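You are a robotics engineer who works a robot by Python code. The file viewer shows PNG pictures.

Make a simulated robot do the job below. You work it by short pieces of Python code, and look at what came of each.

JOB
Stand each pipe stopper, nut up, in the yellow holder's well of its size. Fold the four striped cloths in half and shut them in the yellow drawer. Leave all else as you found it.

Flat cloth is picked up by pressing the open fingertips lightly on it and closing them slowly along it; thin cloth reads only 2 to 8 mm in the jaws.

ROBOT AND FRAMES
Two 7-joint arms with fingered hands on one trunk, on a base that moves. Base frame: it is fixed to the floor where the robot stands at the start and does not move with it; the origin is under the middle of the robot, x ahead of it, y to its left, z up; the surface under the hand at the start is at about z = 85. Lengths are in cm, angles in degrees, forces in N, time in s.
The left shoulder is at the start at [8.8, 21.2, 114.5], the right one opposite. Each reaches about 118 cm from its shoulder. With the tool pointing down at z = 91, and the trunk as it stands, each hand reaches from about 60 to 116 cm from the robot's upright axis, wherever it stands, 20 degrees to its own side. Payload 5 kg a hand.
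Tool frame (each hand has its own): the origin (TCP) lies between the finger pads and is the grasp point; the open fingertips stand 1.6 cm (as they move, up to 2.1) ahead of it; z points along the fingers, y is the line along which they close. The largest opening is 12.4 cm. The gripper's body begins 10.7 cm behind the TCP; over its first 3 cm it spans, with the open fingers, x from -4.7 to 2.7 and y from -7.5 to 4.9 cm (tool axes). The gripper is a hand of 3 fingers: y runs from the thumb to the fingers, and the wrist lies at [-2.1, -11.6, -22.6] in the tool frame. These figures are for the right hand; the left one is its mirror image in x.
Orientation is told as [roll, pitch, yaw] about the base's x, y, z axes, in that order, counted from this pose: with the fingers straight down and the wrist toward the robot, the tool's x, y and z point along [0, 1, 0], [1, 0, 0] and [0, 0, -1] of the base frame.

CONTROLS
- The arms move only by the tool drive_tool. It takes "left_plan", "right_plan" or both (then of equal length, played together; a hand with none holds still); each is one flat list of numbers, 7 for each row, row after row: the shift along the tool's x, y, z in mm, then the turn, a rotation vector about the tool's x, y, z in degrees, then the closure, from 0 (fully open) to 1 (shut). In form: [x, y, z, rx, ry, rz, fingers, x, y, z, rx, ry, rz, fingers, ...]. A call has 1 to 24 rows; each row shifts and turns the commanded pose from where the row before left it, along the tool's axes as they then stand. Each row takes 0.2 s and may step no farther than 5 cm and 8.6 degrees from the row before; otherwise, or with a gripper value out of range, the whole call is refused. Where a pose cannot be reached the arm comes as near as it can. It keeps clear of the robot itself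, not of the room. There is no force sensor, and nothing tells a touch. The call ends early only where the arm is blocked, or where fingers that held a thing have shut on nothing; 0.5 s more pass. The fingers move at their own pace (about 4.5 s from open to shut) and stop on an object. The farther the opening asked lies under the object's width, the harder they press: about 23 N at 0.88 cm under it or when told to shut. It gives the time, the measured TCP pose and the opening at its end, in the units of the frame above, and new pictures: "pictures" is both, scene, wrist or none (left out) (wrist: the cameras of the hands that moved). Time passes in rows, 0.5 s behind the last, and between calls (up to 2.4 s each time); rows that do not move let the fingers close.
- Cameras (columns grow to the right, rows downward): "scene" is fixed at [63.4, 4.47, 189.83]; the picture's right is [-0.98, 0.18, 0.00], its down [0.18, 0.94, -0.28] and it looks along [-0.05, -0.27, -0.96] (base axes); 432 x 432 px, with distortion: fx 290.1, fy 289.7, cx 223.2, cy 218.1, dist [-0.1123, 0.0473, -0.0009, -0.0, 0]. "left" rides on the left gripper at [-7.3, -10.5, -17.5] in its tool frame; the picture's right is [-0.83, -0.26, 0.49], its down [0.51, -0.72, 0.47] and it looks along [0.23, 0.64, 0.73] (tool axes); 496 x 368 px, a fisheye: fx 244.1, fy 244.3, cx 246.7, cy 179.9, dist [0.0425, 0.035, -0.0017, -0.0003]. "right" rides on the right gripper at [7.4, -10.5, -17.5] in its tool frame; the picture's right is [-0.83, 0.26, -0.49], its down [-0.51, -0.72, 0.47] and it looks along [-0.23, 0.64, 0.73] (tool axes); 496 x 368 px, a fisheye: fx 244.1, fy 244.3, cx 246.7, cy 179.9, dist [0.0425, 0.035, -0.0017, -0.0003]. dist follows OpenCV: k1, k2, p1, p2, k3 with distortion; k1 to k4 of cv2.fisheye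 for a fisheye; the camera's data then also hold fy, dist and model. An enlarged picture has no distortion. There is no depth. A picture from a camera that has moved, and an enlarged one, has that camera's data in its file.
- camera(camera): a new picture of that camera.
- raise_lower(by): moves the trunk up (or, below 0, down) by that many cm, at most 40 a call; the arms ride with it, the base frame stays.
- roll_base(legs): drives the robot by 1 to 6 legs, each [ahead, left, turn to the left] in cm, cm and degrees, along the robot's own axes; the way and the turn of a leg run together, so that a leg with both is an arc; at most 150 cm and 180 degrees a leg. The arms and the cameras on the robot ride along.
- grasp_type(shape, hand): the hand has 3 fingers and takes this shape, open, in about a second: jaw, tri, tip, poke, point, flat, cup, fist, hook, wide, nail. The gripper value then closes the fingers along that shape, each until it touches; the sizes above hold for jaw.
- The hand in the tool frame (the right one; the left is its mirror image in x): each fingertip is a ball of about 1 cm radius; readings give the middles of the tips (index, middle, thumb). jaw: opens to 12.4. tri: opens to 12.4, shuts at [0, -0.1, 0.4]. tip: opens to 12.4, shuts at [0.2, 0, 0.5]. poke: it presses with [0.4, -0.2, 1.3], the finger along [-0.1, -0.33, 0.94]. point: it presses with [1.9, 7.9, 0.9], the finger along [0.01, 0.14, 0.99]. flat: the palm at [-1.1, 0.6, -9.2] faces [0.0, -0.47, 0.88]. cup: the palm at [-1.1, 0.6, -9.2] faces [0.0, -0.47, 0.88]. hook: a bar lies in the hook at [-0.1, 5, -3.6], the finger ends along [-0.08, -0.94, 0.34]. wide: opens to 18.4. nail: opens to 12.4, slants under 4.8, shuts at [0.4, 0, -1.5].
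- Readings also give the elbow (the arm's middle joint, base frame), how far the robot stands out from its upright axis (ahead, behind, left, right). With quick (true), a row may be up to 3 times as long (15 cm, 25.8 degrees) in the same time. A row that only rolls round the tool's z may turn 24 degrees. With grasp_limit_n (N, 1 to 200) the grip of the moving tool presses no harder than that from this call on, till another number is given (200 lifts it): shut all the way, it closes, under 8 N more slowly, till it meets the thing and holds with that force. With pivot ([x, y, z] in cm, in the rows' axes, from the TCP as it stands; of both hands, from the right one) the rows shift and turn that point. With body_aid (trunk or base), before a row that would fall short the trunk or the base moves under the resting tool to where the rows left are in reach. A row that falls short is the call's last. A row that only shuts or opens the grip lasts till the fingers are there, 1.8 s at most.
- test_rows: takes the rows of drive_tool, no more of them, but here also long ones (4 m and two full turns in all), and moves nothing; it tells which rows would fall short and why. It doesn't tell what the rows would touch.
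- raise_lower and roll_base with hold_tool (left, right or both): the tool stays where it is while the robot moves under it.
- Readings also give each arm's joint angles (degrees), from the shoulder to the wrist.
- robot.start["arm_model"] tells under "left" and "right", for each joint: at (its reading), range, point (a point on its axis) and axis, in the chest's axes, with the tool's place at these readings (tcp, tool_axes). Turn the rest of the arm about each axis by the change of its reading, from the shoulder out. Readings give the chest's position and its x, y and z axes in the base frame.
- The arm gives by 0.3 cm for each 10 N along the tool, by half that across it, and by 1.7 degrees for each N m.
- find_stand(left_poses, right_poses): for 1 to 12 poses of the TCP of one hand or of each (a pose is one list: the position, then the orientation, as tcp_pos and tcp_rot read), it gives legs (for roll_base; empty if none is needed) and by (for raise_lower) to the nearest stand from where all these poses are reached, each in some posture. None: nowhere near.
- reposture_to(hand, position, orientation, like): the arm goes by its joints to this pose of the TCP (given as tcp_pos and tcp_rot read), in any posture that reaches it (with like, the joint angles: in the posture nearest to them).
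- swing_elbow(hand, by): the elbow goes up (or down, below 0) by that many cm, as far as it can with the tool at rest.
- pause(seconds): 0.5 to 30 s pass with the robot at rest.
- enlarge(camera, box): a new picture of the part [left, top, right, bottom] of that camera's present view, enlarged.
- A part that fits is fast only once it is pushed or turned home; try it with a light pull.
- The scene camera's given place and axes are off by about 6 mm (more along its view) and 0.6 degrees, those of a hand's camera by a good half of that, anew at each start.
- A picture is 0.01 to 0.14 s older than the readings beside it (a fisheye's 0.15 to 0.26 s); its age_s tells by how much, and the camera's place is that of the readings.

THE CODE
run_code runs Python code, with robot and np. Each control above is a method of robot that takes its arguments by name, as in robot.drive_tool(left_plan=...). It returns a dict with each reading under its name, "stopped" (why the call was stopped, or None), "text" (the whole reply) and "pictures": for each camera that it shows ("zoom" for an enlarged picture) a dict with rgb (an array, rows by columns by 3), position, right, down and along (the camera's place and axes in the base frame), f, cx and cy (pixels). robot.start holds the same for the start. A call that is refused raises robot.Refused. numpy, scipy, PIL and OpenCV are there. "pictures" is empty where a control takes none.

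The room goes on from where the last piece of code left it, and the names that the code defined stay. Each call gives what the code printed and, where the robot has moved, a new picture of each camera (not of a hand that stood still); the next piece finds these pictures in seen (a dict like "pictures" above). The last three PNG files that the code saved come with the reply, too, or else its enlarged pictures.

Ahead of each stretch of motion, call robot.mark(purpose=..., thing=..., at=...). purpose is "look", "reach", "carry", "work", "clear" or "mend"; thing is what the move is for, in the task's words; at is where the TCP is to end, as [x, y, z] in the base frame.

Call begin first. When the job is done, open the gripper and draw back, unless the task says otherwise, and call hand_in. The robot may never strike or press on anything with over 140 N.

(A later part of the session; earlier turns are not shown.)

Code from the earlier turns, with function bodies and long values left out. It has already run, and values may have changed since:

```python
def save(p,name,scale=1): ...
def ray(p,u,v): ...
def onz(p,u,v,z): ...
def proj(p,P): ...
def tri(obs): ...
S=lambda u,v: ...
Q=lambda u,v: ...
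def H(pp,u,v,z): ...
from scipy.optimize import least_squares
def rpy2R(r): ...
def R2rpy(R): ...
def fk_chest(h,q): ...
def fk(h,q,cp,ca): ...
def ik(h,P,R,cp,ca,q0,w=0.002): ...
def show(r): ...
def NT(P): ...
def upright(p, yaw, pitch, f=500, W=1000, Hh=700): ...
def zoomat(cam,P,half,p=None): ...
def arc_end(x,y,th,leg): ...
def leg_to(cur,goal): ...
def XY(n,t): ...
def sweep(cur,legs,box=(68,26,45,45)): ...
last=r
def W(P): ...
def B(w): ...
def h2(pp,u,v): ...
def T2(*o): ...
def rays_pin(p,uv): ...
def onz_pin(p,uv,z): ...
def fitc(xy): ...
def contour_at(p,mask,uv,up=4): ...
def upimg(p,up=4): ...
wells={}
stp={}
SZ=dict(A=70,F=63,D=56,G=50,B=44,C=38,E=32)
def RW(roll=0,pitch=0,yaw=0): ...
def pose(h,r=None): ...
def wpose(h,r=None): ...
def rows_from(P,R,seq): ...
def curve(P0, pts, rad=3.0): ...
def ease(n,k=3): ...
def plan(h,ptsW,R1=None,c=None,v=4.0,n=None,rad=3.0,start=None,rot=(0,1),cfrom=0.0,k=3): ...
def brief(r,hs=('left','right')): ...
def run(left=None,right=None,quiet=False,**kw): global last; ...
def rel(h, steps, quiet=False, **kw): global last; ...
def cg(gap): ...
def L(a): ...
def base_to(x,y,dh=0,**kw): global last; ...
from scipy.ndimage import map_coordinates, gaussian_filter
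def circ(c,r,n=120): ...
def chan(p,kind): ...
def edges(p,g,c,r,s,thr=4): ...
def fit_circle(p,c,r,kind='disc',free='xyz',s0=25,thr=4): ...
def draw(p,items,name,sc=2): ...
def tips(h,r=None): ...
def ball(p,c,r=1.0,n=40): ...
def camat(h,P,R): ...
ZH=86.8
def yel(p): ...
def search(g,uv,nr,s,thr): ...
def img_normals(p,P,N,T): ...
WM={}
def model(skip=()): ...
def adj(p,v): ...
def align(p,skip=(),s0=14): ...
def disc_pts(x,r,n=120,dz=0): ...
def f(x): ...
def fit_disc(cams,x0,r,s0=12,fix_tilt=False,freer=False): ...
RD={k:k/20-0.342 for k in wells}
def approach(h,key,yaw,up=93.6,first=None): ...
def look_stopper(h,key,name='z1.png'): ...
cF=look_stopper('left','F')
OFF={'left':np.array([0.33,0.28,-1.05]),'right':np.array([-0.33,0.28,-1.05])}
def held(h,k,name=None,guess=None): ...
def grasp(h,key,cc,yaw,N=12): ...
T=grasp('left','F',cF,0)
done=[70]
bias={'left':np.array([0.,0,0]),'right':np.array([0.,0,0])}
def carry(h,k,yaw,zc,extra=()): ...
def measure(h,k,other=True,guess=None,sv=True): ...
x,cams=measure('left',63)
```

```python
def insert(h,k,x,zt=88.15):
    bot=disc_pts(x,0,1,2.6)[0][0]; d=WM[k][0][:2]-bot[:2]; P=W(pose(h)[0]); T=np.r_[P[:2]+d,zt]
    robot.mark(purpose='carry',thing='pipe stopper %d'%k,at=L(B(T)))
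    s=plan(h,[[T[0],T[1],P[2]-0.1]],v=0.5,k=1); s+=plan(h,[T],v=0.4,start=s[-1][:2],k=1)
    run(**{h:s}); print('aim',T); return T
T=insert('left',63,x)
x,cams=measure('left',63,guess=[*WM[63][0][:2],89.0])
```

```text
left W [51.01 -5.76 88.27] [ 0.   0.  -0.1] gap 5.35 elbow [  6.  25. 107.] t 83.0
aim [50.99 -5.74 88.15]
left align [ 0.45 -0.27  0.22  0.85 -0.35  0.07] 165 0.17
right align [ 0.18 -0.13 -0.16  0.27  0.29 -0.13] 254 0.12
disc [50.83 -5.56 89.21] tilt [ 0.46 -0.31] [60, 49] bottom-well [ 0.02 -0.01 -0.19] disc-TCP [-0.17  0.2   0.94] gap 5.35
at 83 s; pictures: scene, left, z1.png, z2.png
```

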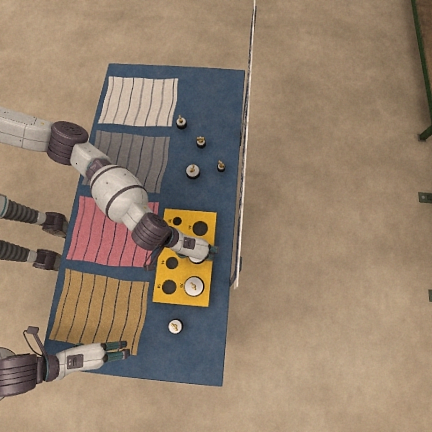

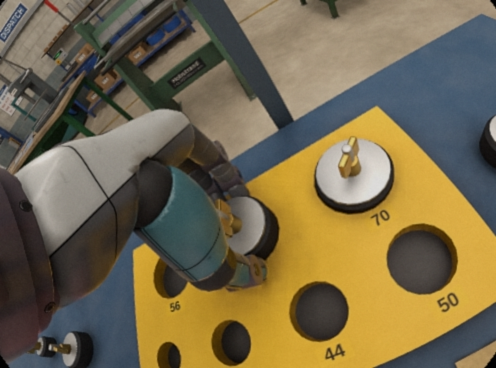

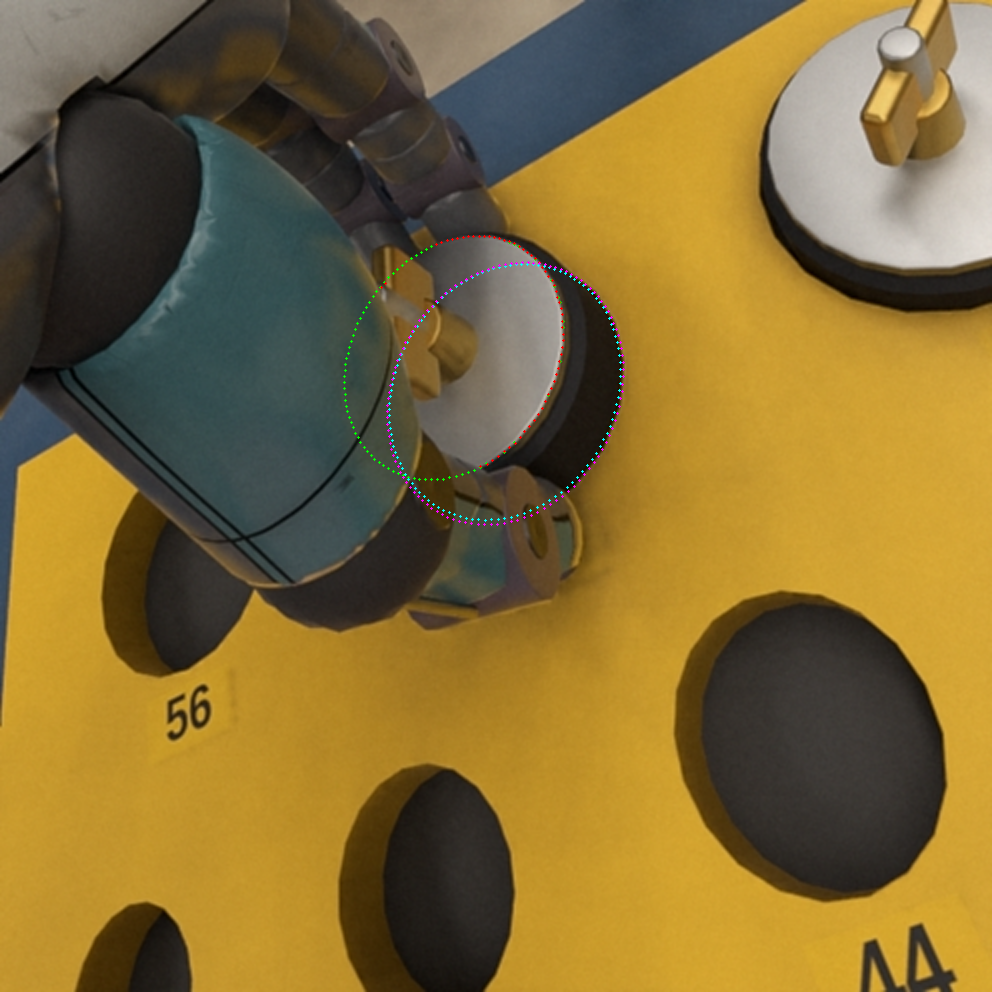

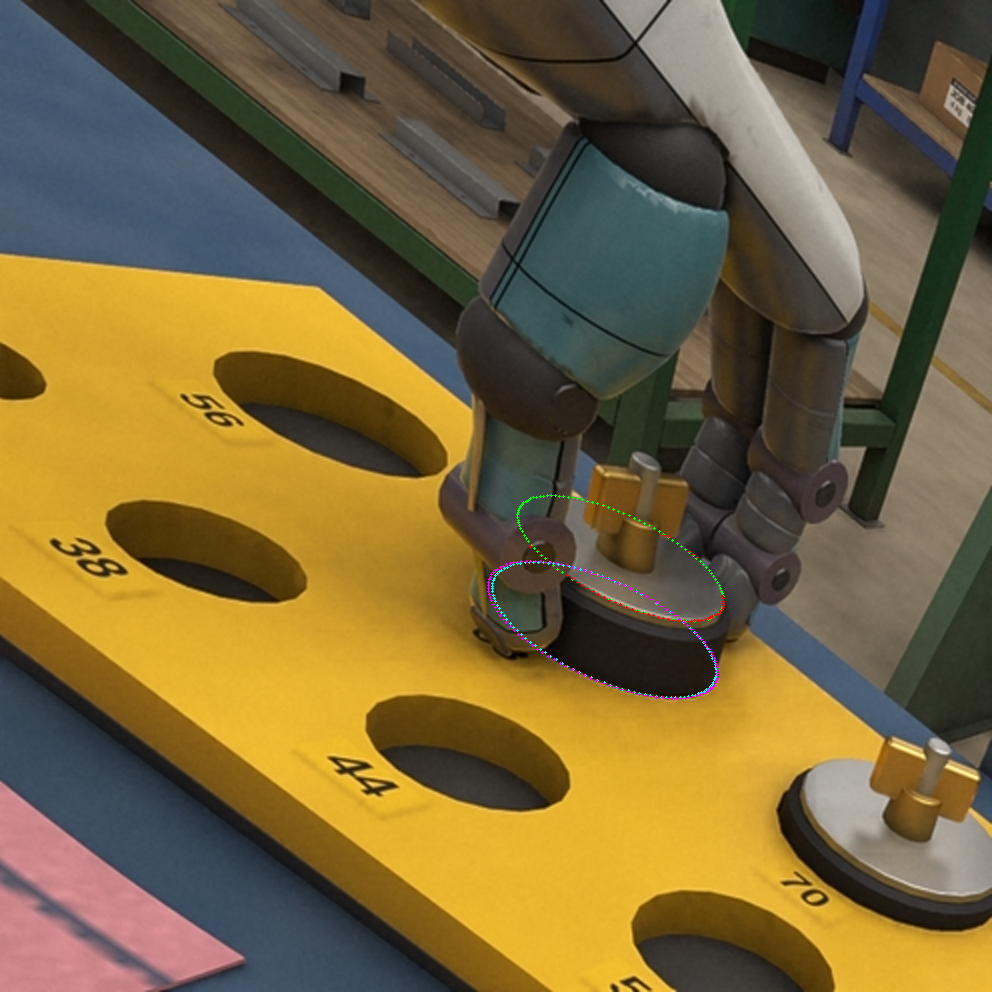

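```python
def release(h,k):
    P=W(pose(h)[0]); robot.mark(purpose='clear',thing='pipe stopper %d'%k,at=L(B(P+[0,0,6])))
    rel(h,[(0,0,0,cg(k/10+0.9))])
    return measure(h,k,guess=[*WM[k][0][:2],87.96])
x,cams=release('left',63)
```

```text
left W [50.96 -5.76 88.24] [ 0.   0.1 -0.1] gap 7.03 elbow [  6.  25. 107.] t 84.7
left align [ 0.58 -0.29  0.13  0.88 -0.05  0.09] 153 0.15
right align [ 0.2  -0.14 -0.21  0.25  0.27 -0.11] 260 0.13
disc [50.72 -5.63 87.96] tilt [ 0.58 -0.39] [70, 69] bottom-well [-0.09 -0.08 -1.44] disc-TCP [-0.25  0.12 -0.28] gap 7.03
at 85 s; pictures: scene, left, z1.png, z2.png
```

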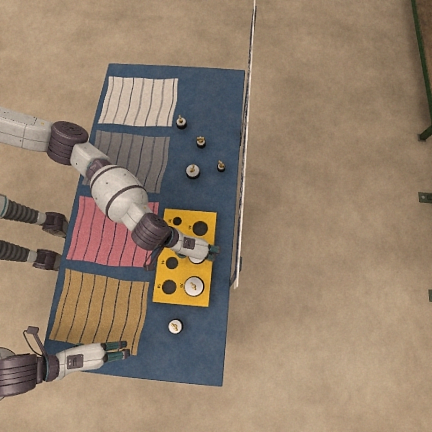

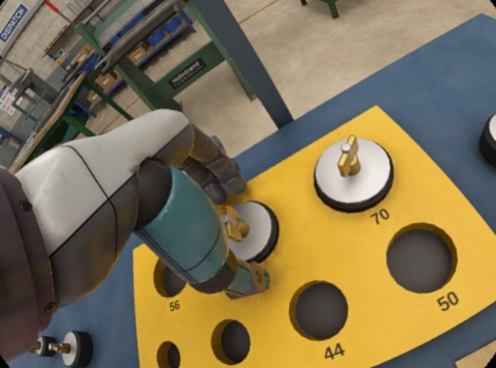

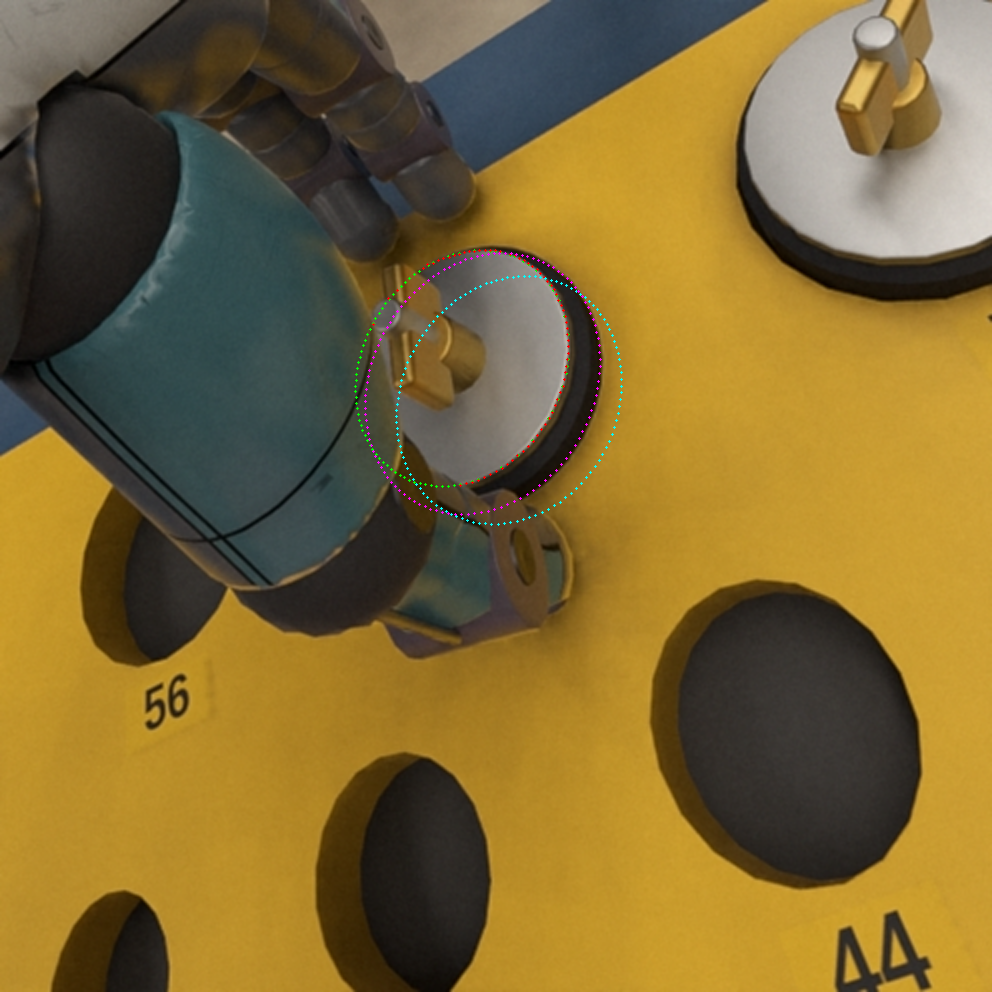

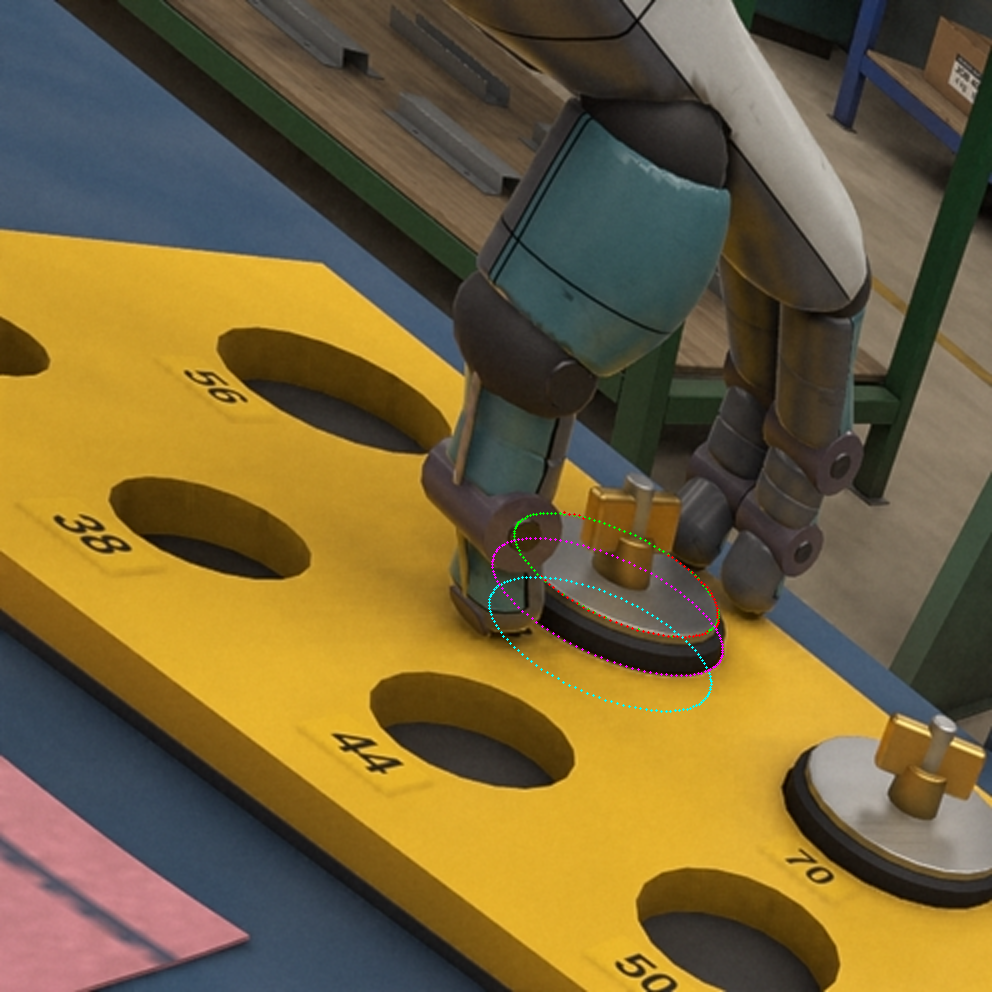

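```python
done.append(63); bias['left']=np.array([0.45,0.13,0])
def fetch(h,key,yaw,yaw2,zc,go=True):
    k=SZ[key]
    if go: run(**{h:approach(h,key,yaw)})
    cc=look_stopper(h,key,'z3.png')
    assert np.linalg.norm(cc[:2]-stp[key]['c'])<1.1 and abs(cc[2]-87.35)<0.6,'check the fit'
    if abs(cc[2]-87.35)>0.15:   # small discs give a poor depth: slide along the ray
        o=W(robot.camera(camera=h)['pictures'][h]['position']); z=np.clip(cc[2],87.2,87.5); cc=o+(cc-o)*(z-o[2])/(cc[2]-o[2]); print('adj',cc)
    grasp(h,key,cc,yaw); g=last[h+'_finger_gap']; print(last[h+'_fingertips'])
    assert k/10-1.35<g<k/10-0.2,'check the grip'
    run(**{h:carry(h,k,yaw2,zc)})
    return measure(h,k)
x,cams=fetch('left','D',0,0,90.8)
```

```text
left W [45.73 26.75 93.49] [-0.1  0.   0. ] gap 7.31 elbow [ -4.  49. 109.] t 87.6
disc [46.09 27.38 87.24] 95 scene [45.74 26.98]
left W [45.8  27.04 86.2 ] [ 0.   0.1 -0.1] gap 7.31 elbow [ -6.  48. 106.] t 89.2
left W [45.8  27.03 86.22] [ 0.   0.  -0.1] gap 4.93 elbow [ -6.  48. 106.] t 90.5
[[-0.88, 3.42, 0.47], [1.69, 3.25, 0.39], [0.02, -3.59, 0.37]]
left W [51.06  4.22 89.14] [ 0.1  0.1 -0.1] gap 4.87 elbow [  4.  32. 106.] t 93.1
left align [ 0.41 -0.38  0.36  1.   -0.14  0.05] 120 0.13
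right align [ 0.18 -0.18 -0.13  0.28  0.29 -0.08] 237 0.13
disc [51.01  4.45 90.3 ] tilt [ 0.79 -0.57] [61, 58] bottom-well [0.19 0.03 0.9 ] disc-TCP [-0.05  0.22  1.16] gap 4.87
at 93 s; pictures: scene, left, z3.png, z1.png, z2.png
```

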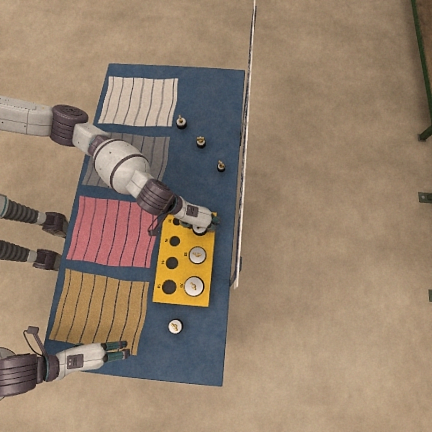

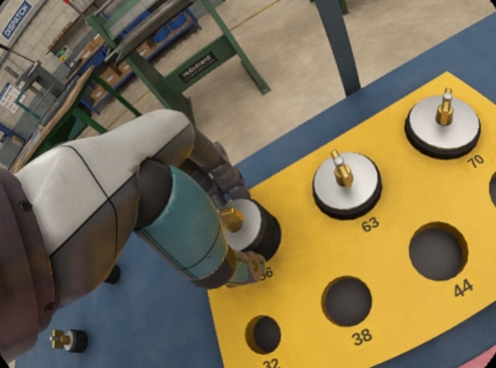

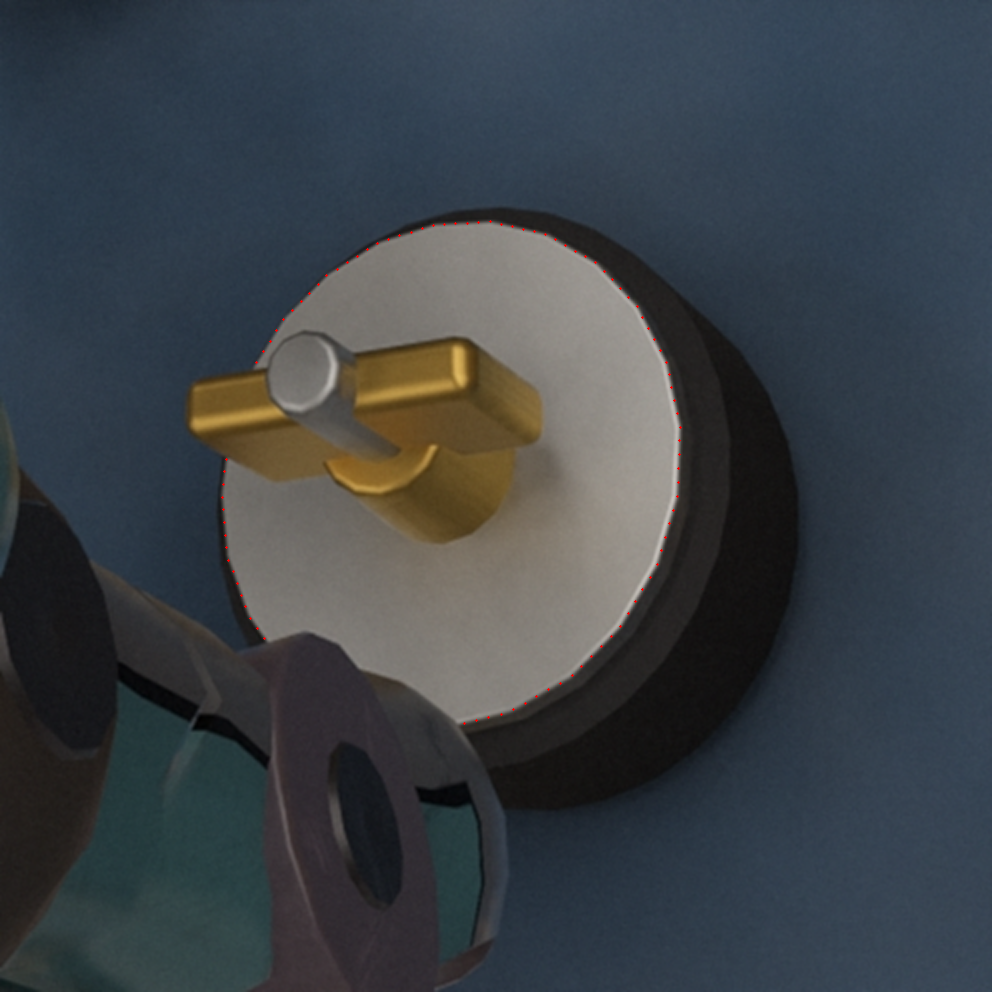

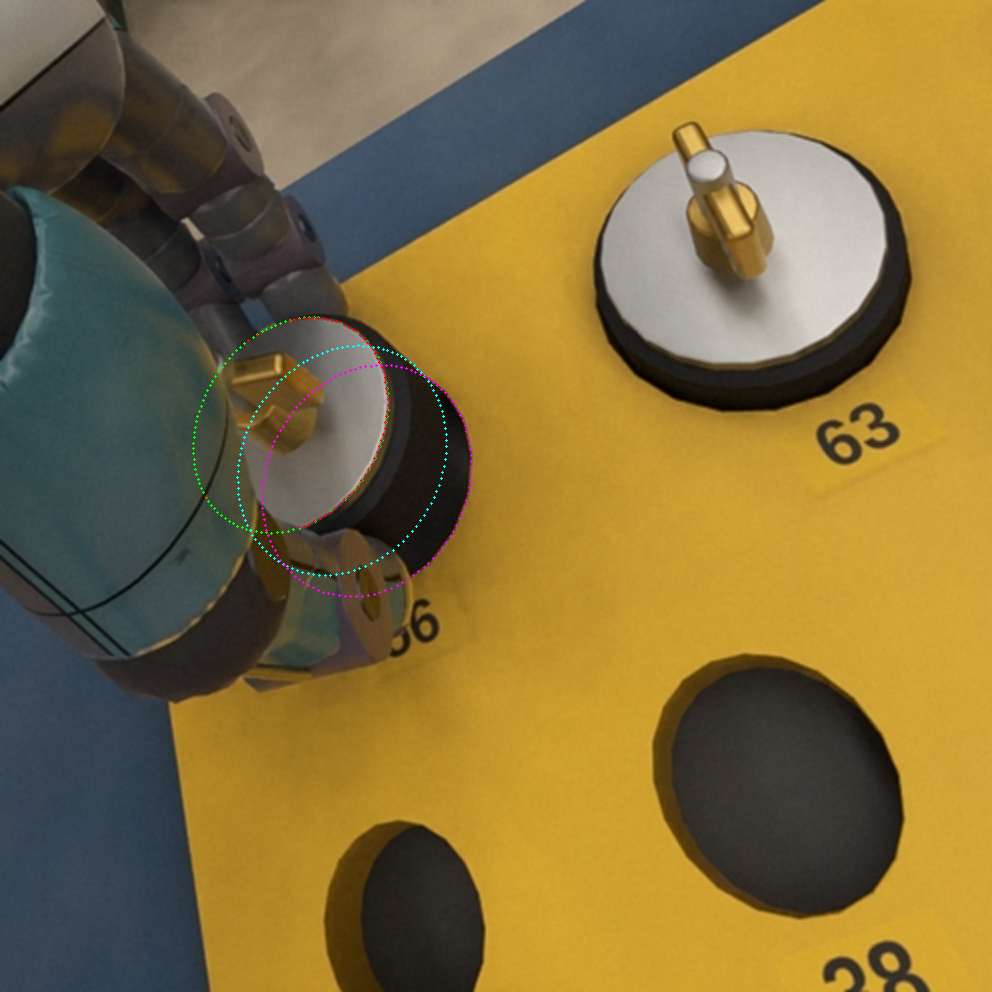

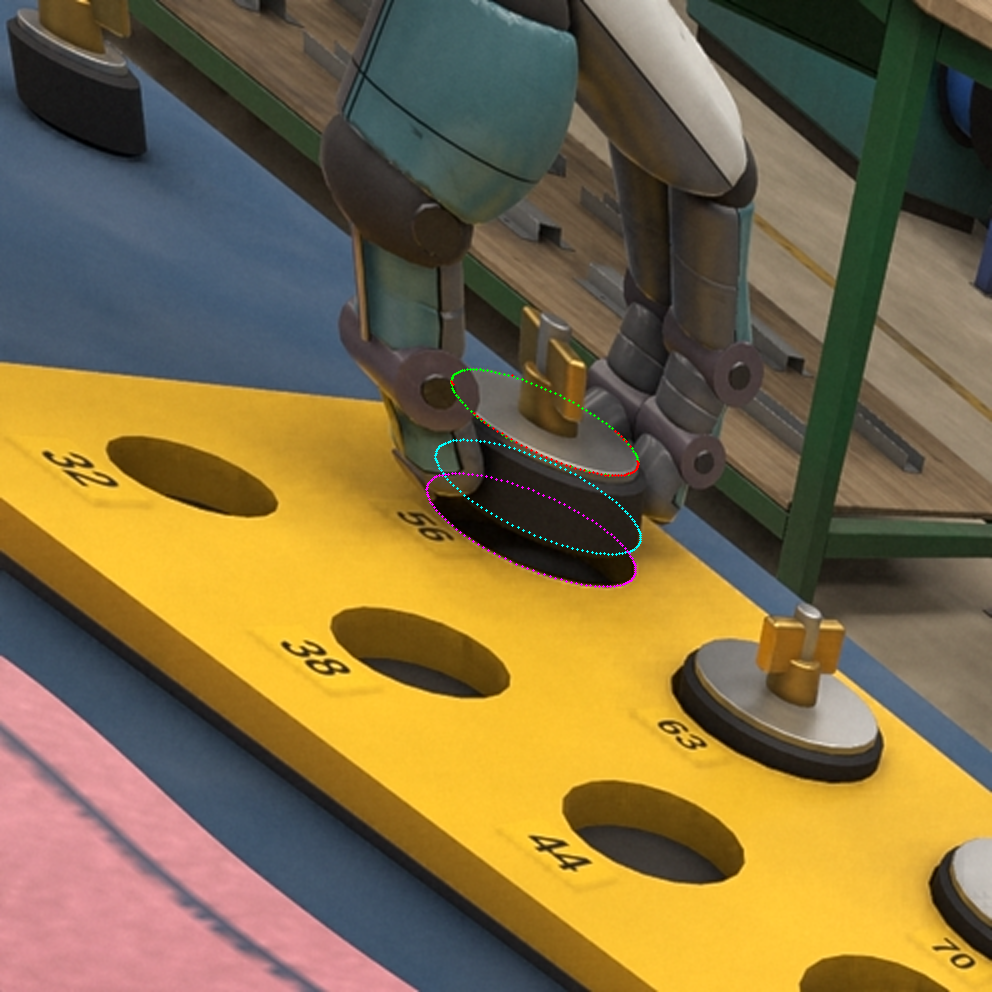

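```python
def seat(h,k,x):
    zt=W(pose(h)[0])[2]-(x[2]-89.1)
    insert(h,k,x,zt)
    x,cams=measure(h,k,guess=[*WM[k][0][:2],89.15],sv=False)
    off=disc_pts(x,0,1,2.6)[0][0]-WM[k][0]
    assert np.linalg.norm(off[:2])<0.16 and np.abs(x[3:5]).max()<4 and x[2]<89.45,'not centred'
    x,cams=release(h,k)
    assert x[2]<88.15 and np.abs(x[3:5]).max()<3,'not seated'
    done.append(k)
seat('left',56,x)
```

```text
left W [50.9   4.23 88.22] [ 0.   0.  -0.1] gap 4.82 elbow [  4.  32. 106.] t 94.3
aim [50.87  4.2  87.94]
left align [ 0.51 -0.32  0.2   0.94 -0.06  0.04] 114 0.15
right align [ 0.15 -0.11 -0.17  0.25  0.27 -0.09] 238 0.11
disc [50.79  4.36 89.24] tilt [ 0.   -0.56] [67, 54] bottom-well [-0.02 -0.1  -0.16] disc-TCP [-0.11  0.13  1.02] gap 4.82
left W [50.91  4.21 88.18] [ 0.1  0.  -0.1] gap 6.8 elbow [  4.  32. 106.] t 96.0
left align [ 0.51 -0.33  0.21  1.   -0.09  0.01] 117 0.15
right align [ 0.18 -0.12 -0.21  0.24  0.27 -0.09] 248 0.11
disc [50.88  4.87 88.49] tilt [-13.81  -1.02] [75, 74] bottom-well [ 0.08 -0.21 -0.84] disc-TCP [-0.03  0.66  0.31] gap 6.8
Traceback (most recent call last):
  File "code44", line 11, in <module>
    seat('left',56,x)
    ~~~~^^^^^^^^^^^^^
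  File "code44", line 9, in seat
    assert x[2]<88.15 and np.abs(x[3:5]).max()<3,'not seated'
           ^^^^^^^^^^^^^^^^^^^^^^^^^^^^^^^^^^^^^
AssertionError: not seated
at 96 s; pictures: scene, left, z1.png, z2.png
```

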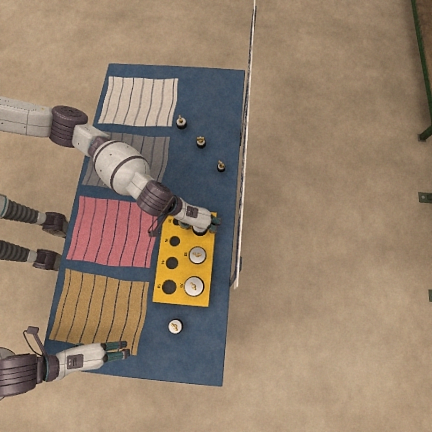

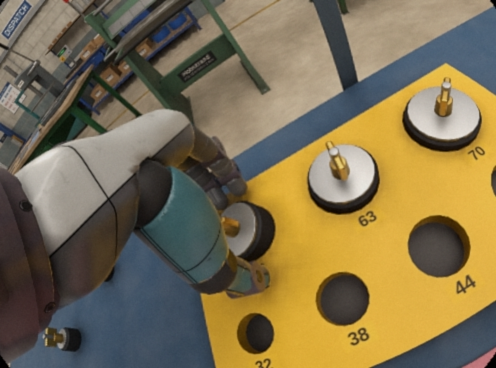

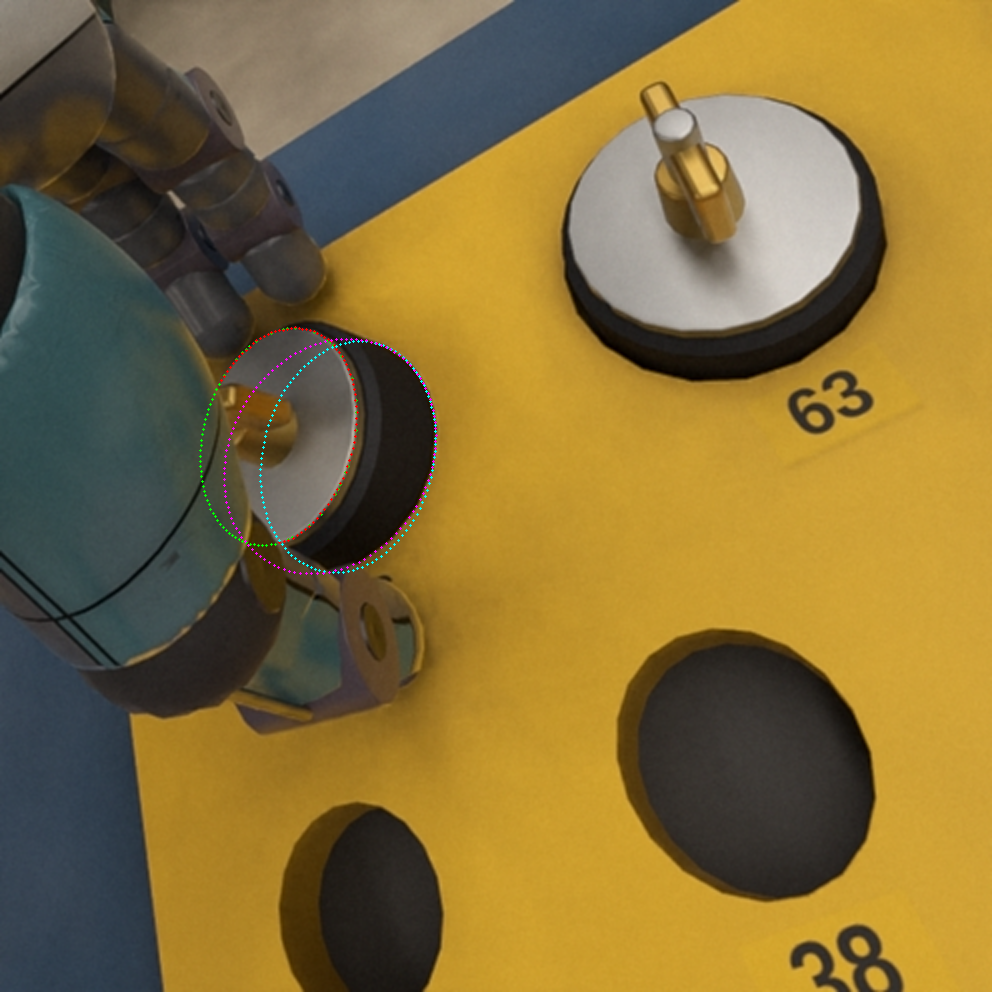

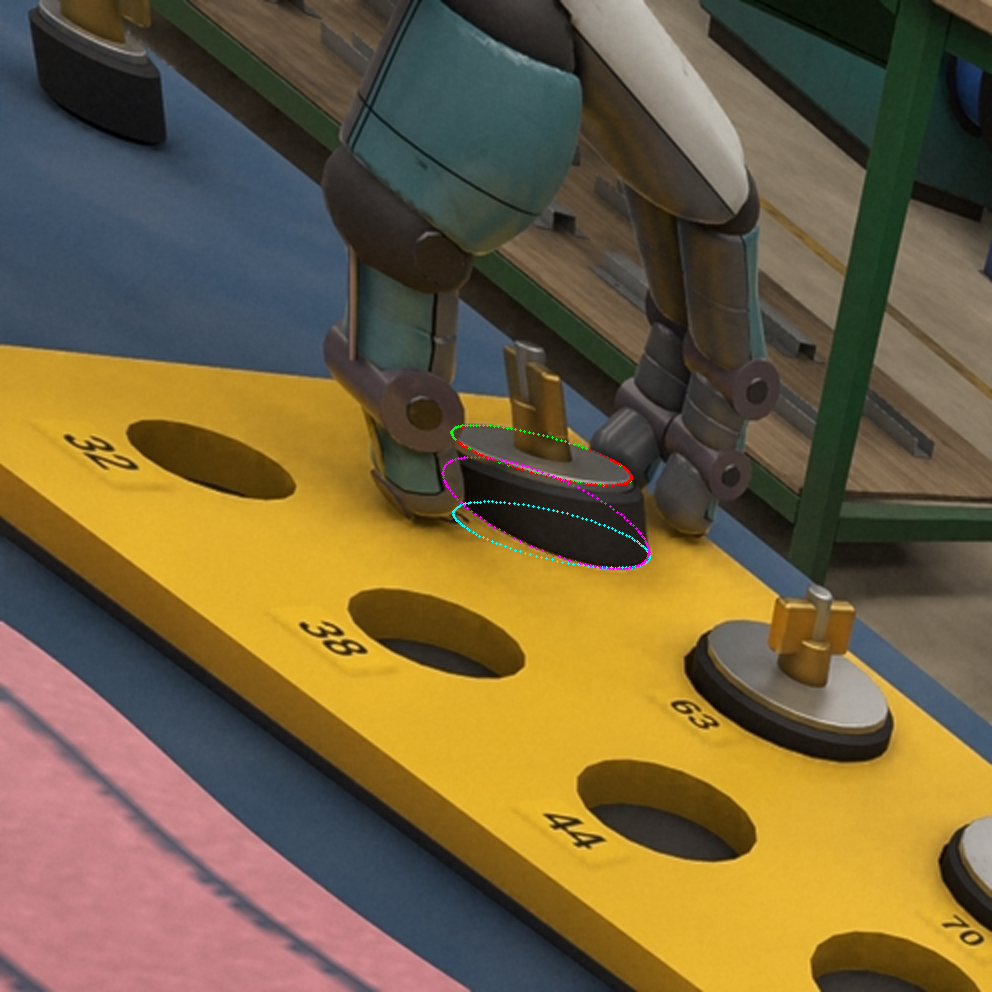

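```python
def press_thumb(h,k,xy,gap=6.0):
    P,R=pose(h); toff=W(B(np.zeros(3))+R@np.array([0,-(gap/2+1.05),0.4])); P=W(P)
    a=np.r_[xy,90.7]-toff; b=np.r_[xy,88.72]-toff
    robot.mark(purpose='mend',thing='pipe stopper %d'%k,at=L(B(b)))
    s=plan(h,[[P[0],P[1],a[2]+0.5],a+[0,0,0.3],a-[0,0,0.4]],R,cg(gap),v=1.5,rad=1.2,cfrom=0.3)
    s+=plan(h,[b],R,cg(gap),v=0.35,start=s[-1][:2],k=1)
    run(**{h:s}); print(W(tips(h)))
    return measure(h,k,guess=[*WM[k][0][:2],87.96])
x,cams=press_thumb('left',56,[49.8,2.25])
```

```text
left W [53.77  2.23 89.32] [ 0.1  0.3 -0.1] gap 6.02 elbow [  6.  29. 108.] t 98.9
[[57.63  1.27 88.82]
 [57.78  3.72 88.96]
 [49.74  2.23 89.07]]
left align [ 0.54 -0.33  0.14  1.05 -0.05  0.08] 130 0.15
right align [ 0.21 -0.13 -0.13  0.27  0.28 -0.11] 260 0.11
disc [50.91  4.53 88.  ] tilt [ 1.84 -1.31] [54, 82] bottom-well [ 0.13  0.16 -1.4 ] disc-TCP [-2.86  2.31 -1.32] gap 6.02
at 99 s; pictures: scene, left, z1.png, z2.png
```

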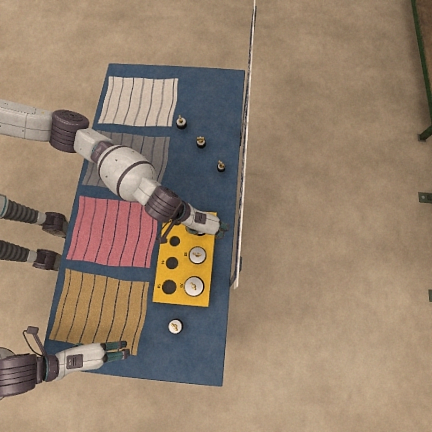

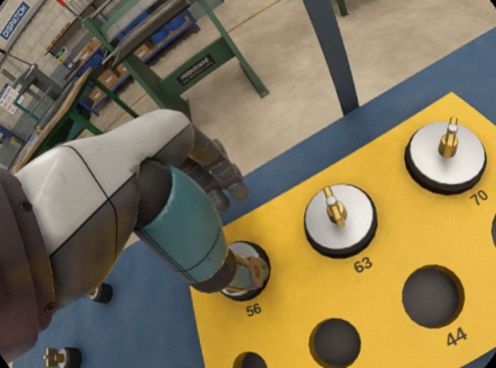

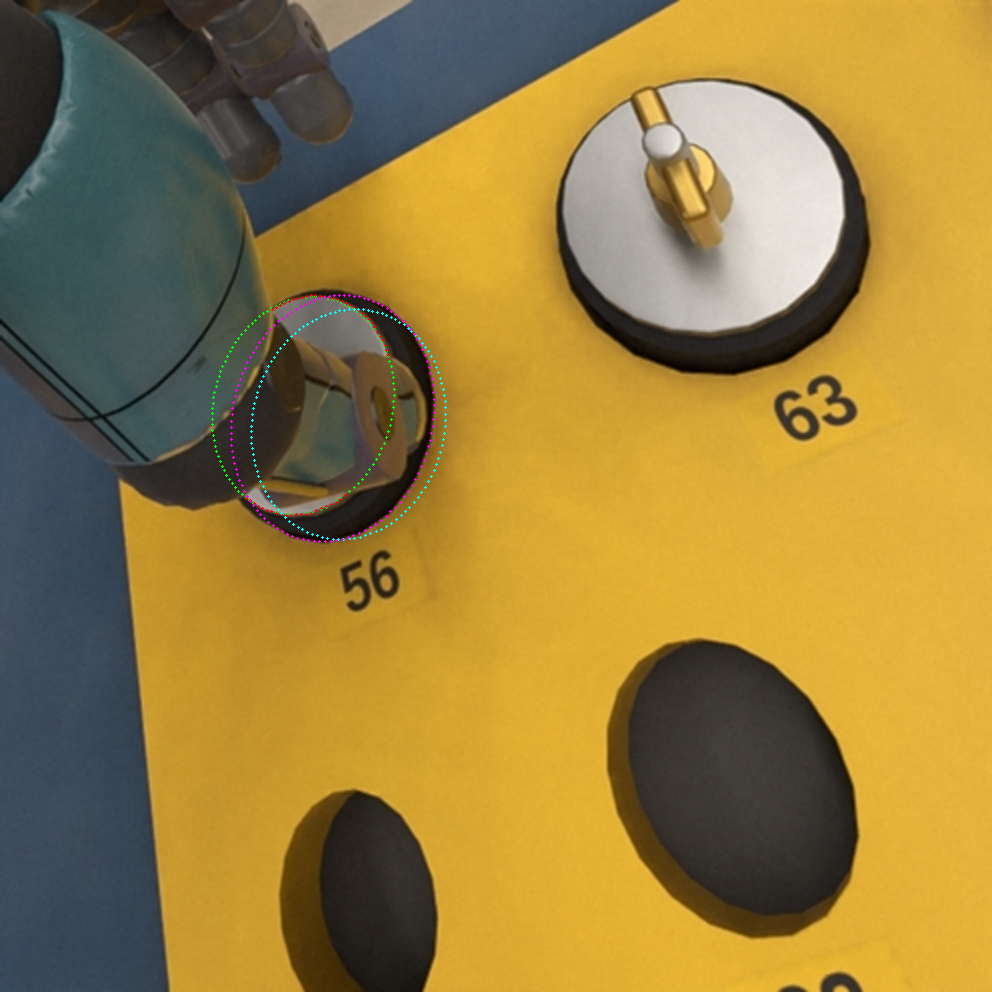

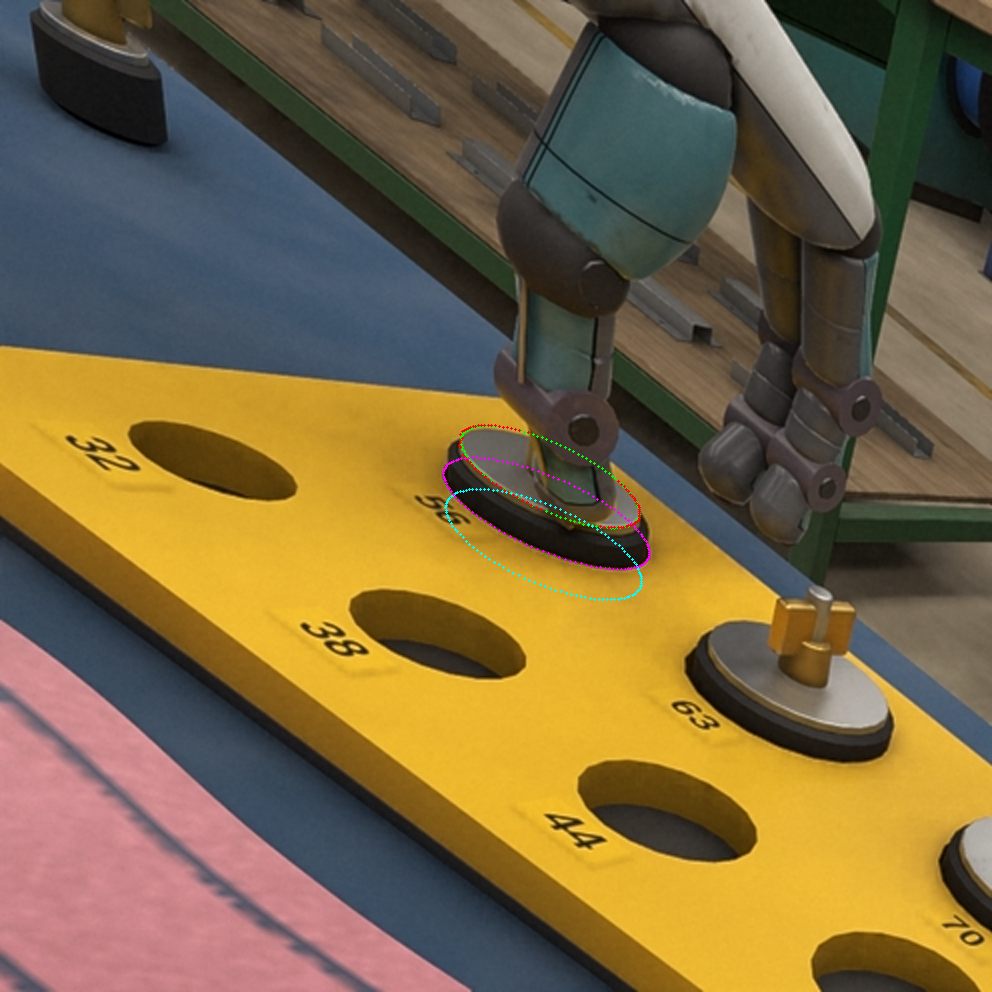

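```python
done.append(56); bias['left']=np.array([0.33,0.13,0])
OFF={'left':np.array([0.33,0.28,-0.82]),'right':np.array([-0.33,0.28,-0.82])}
x,cams=fetch('left','B',5,0,90.6)
```

```text
left W [38.26 48.5  93.22] [ 0.  -0.3  5.3] gap 6.16 elbow [-16.  61. 114.] t 102.5
disc [38.69 49.1  87.22] 73 scene [38.49 48.69]
left W [38.46 48.75 86.41] [0.  0.  4.9] gap 6.16 elbow [-16.  59. 111.] t 103.8
left W [38.44 48.7  86.35] [0. 0. 5.] gap 3.81 elbow [-16.  59. 111.] t 105.1
[[-0.9, 2.67, 0.5], [1.46, 2.63, 0.43], [-0.04, -2.94, 0.29]]
left W [42.05 -9.08 89.44] [0.2 0.  0.1] gap 3.5 elbow [  2.  26. 103.] t 109.6
left align [-0.27  0.12  0.26  0.36 -0.97  1.31] 112 0.25
right align [ 0.2  -0.1  -0.2   0.26  0.22 -0.12] 203 0.13
disc [42.38 -8.87 89.76] tilt [-9.08 -2.22] [77, 41] bottom-well [ 0.45 -0.28  0.39] disc-TCP [0.33 0.21 0.32] gap 3.5
at 110 s; pictures: scene, left, z3.png, z1.png, z2.png
```

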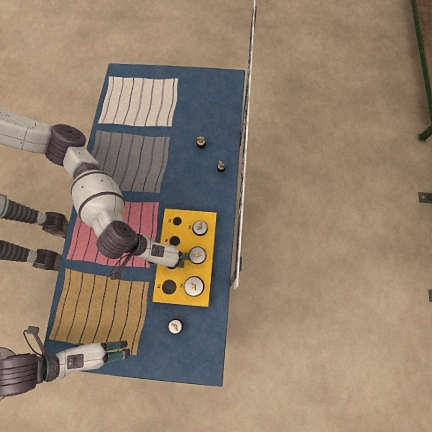

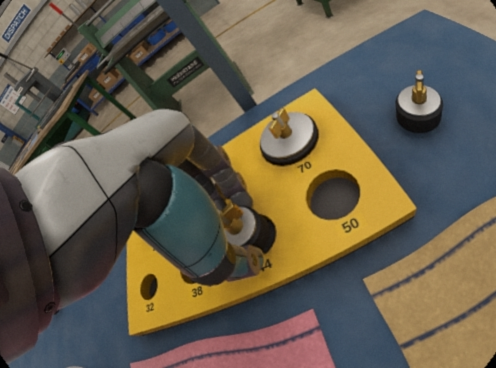

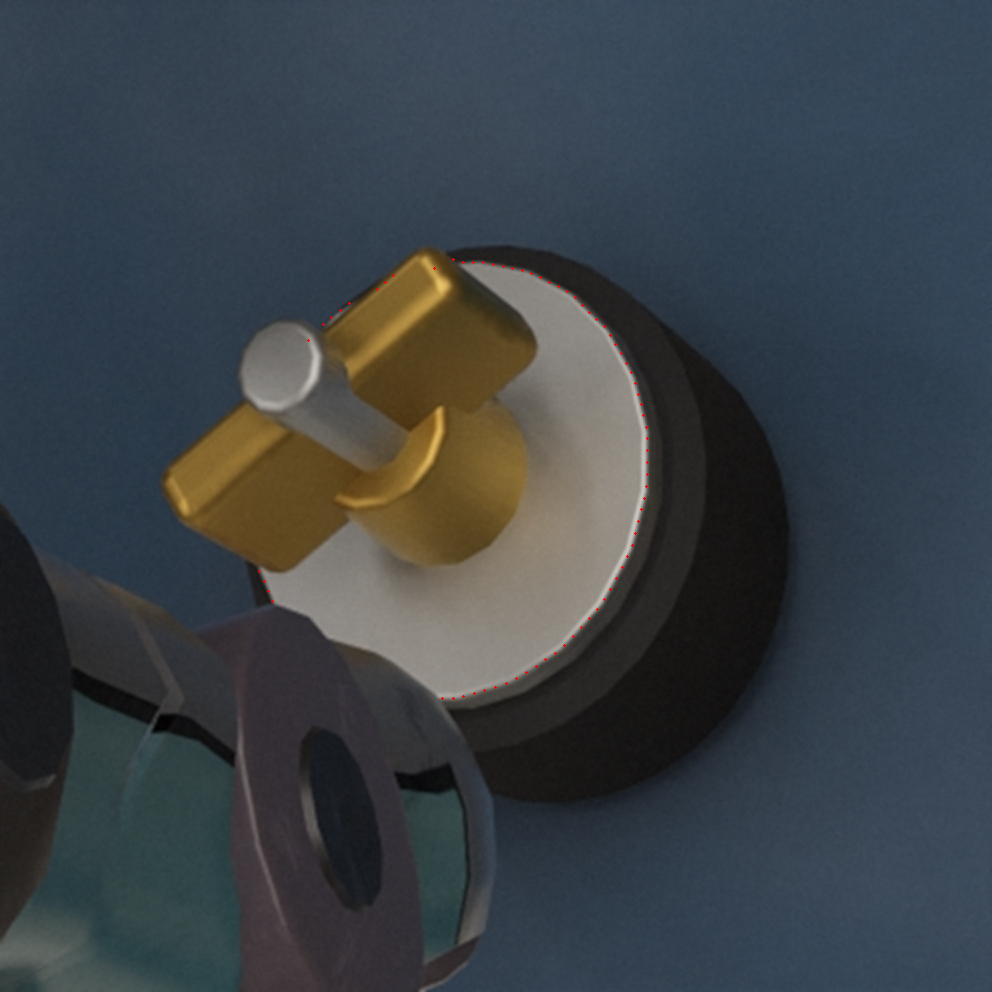

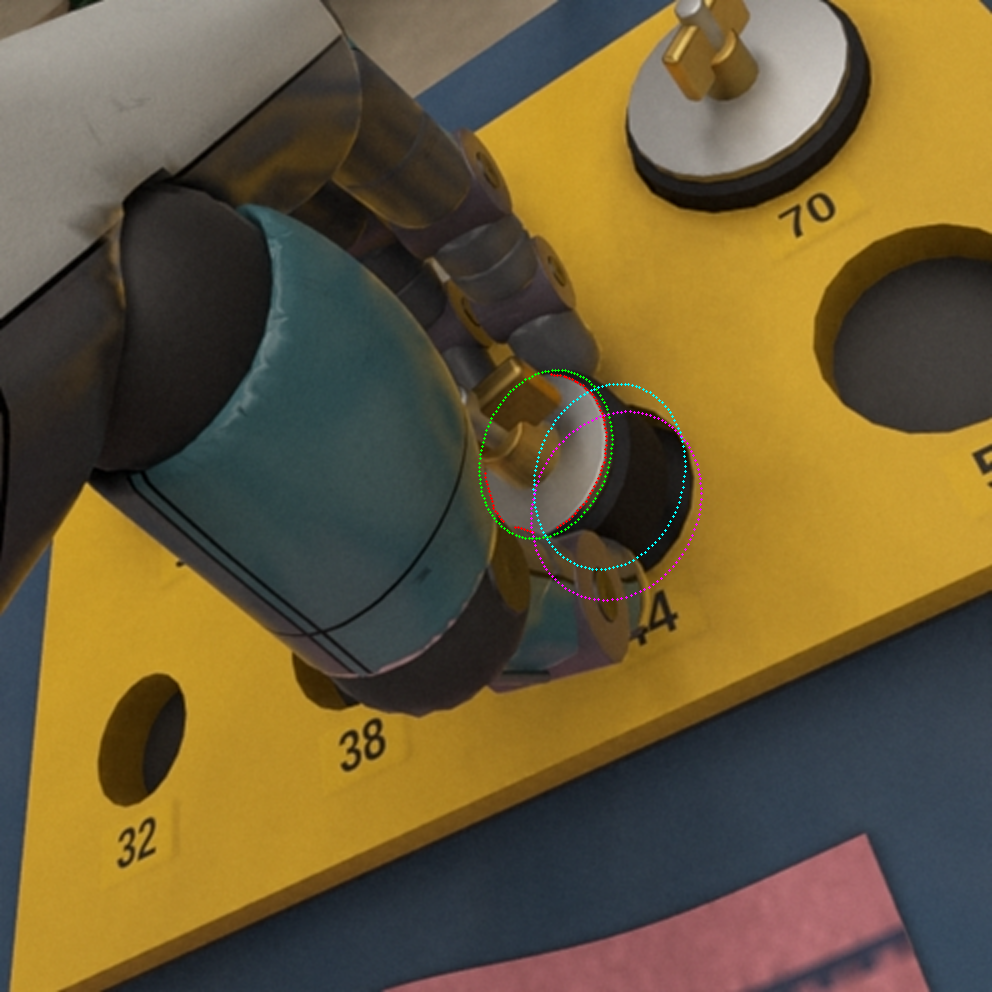

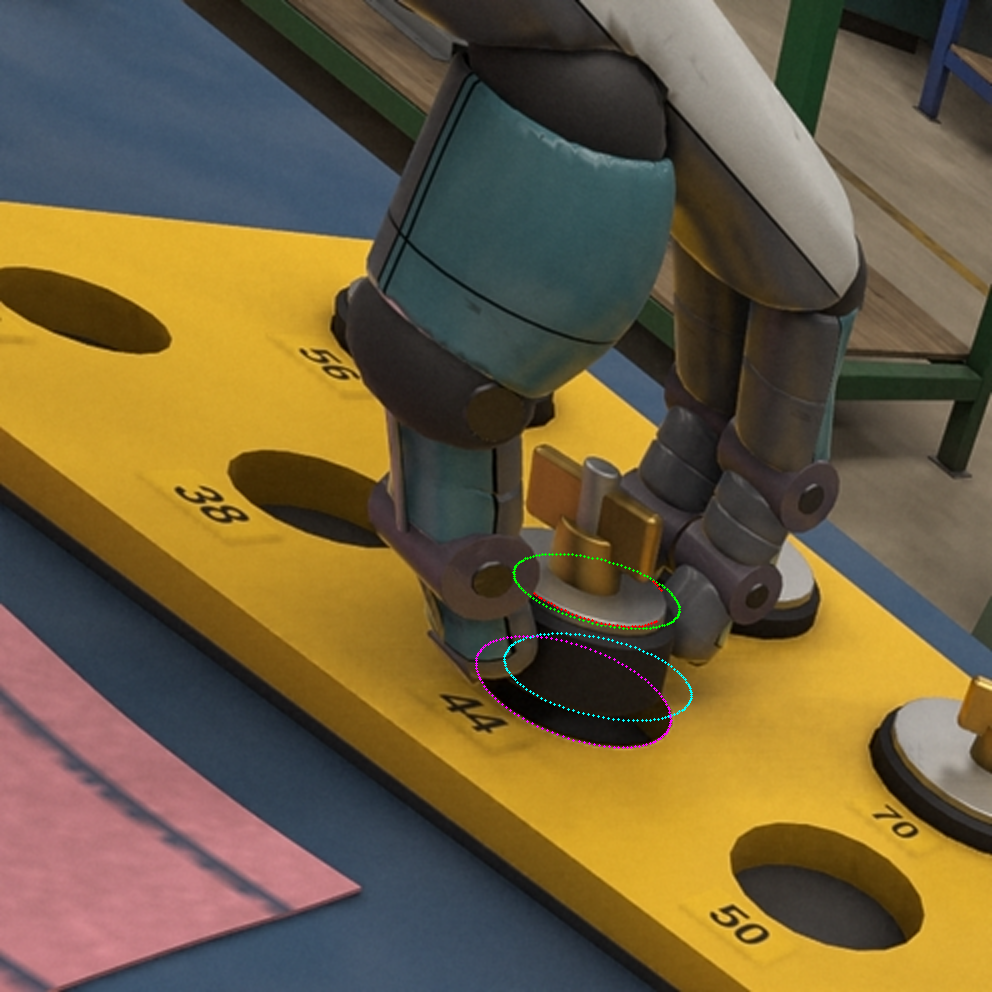

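```python
V0={'left':np.array([0.52,-0.32,0.2,0.95,-0.1,0.07]),'right':np.array([0.19,-0.12,-0.2,0.26,0.27,-0.1])}
def align2(p,v0,skip=(),s0=7):
    im=p['rgb'].astype(float); g=gaussian_filter(np.clip((im[...,0]+im[...,1])/2-im[...,2],0,None),0.8); P,N,T=model(skip); v=v0.copy()
    vis=(B(P)-p['position'])@p['along']>3; P,N,T=P[vis],N[vis],T[vis]
    top=np.percentile(g[g>40],60)
    for s in (s0,s0*0.7,4,3,3):
        uv,nr=img_normals(adj(p,v),P,N,T); e,ok=search(g,uv,nr,s,5)
        ins=map_coordinates(g,[(e-2.5*nr)[:,1],(e-2.5*nr)[:,0]],order=1,mode='nearest'); ok&=ins>0.75*top
        f=lambda x: np.r_[((proj(adj(p,x),B(P[ok]))-e[ok])*nr[ok]).sum(1),(x-v0)[:3]/0.4,(x-v0)[3:]/0.5]
        so=least_squares(f,v,loss='cauchy',f_scale=max(0.5,s/5)); v=so.x
    res=so.fun[:-6]; return adj(p,v),v,e[ok][np.abs(res)<1],np.median(np.abs(res))
def measure(h,k,other=True,guess=None,sv=True,s0=7):
    P,R=pose(h); c=W(P+R@OFF[h])-bias[h] if guess is None else np.array(guess,float); o='right' if h=='left' else 'left'
    cams=[];ee=[]
    for cam,half in ((h,115),(o,58)):
        ctr=B(0.7*c+0.3*np.array([46.5,-6,ZH])); z=zoomat(cam,ctr,half); a,v,e,m=align2(z,V0[cam],tuple(done)+(k,),s0); cams.append(a); ee.append(e); print(cam,'align',v,len(e),round(m,2))
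    x,E=fit_disc(cams,np.r_[c,0,0],RD[k],s0=10)
    bot=disc_pts(x,0,1,2.6)[0][0]
    print('disc',x[:3],'r',round(x[5],3),'tilt',x[3:5],[len(e) for e in E],'bottom-well',bot-WM[k][0],'disc-TCP',x[:3]-W(P),'gap',last[h+'_finger_gap'])
    if sv:
        for p_,e_,e2,nm in ((cams[0],E[0],ee[0],'z1.png'),(cams[1],E[1],ee[1],'z2.png')):
            draw(p_,[(proj(p_,B(disc_pts(x,RD[k])[0])),(0,255,0)),(e_,(255,0,0)),(e2,(255,0,0)),(proj(p_,B(disc_pts(x,k/20-0.01,dz=2.4)[0])),(0,255,255)),(proj(p_,B(circ(*WM[k]))),(255,0,255))],nm)
    return x,cams
x,cams=measure('left',44)
```

```text
left align [ 0.46 -0.18  0.23  0.63 -0.16  0.18] 208 0.13
right align [ 0.21 -0.09 -0.25  0.25  0.29 -0.1 ] 196 0.15
disc [41.92 -8.81 90.21] r 1.864 tilt [ 2.7  -1.24] [52, 54] bottom-well [-0.06  0.31  0.81] disc-TCP [-0.13  0.27  0.77] gap 3.5
at 110 s; pictures: z1.png, z2.png
```

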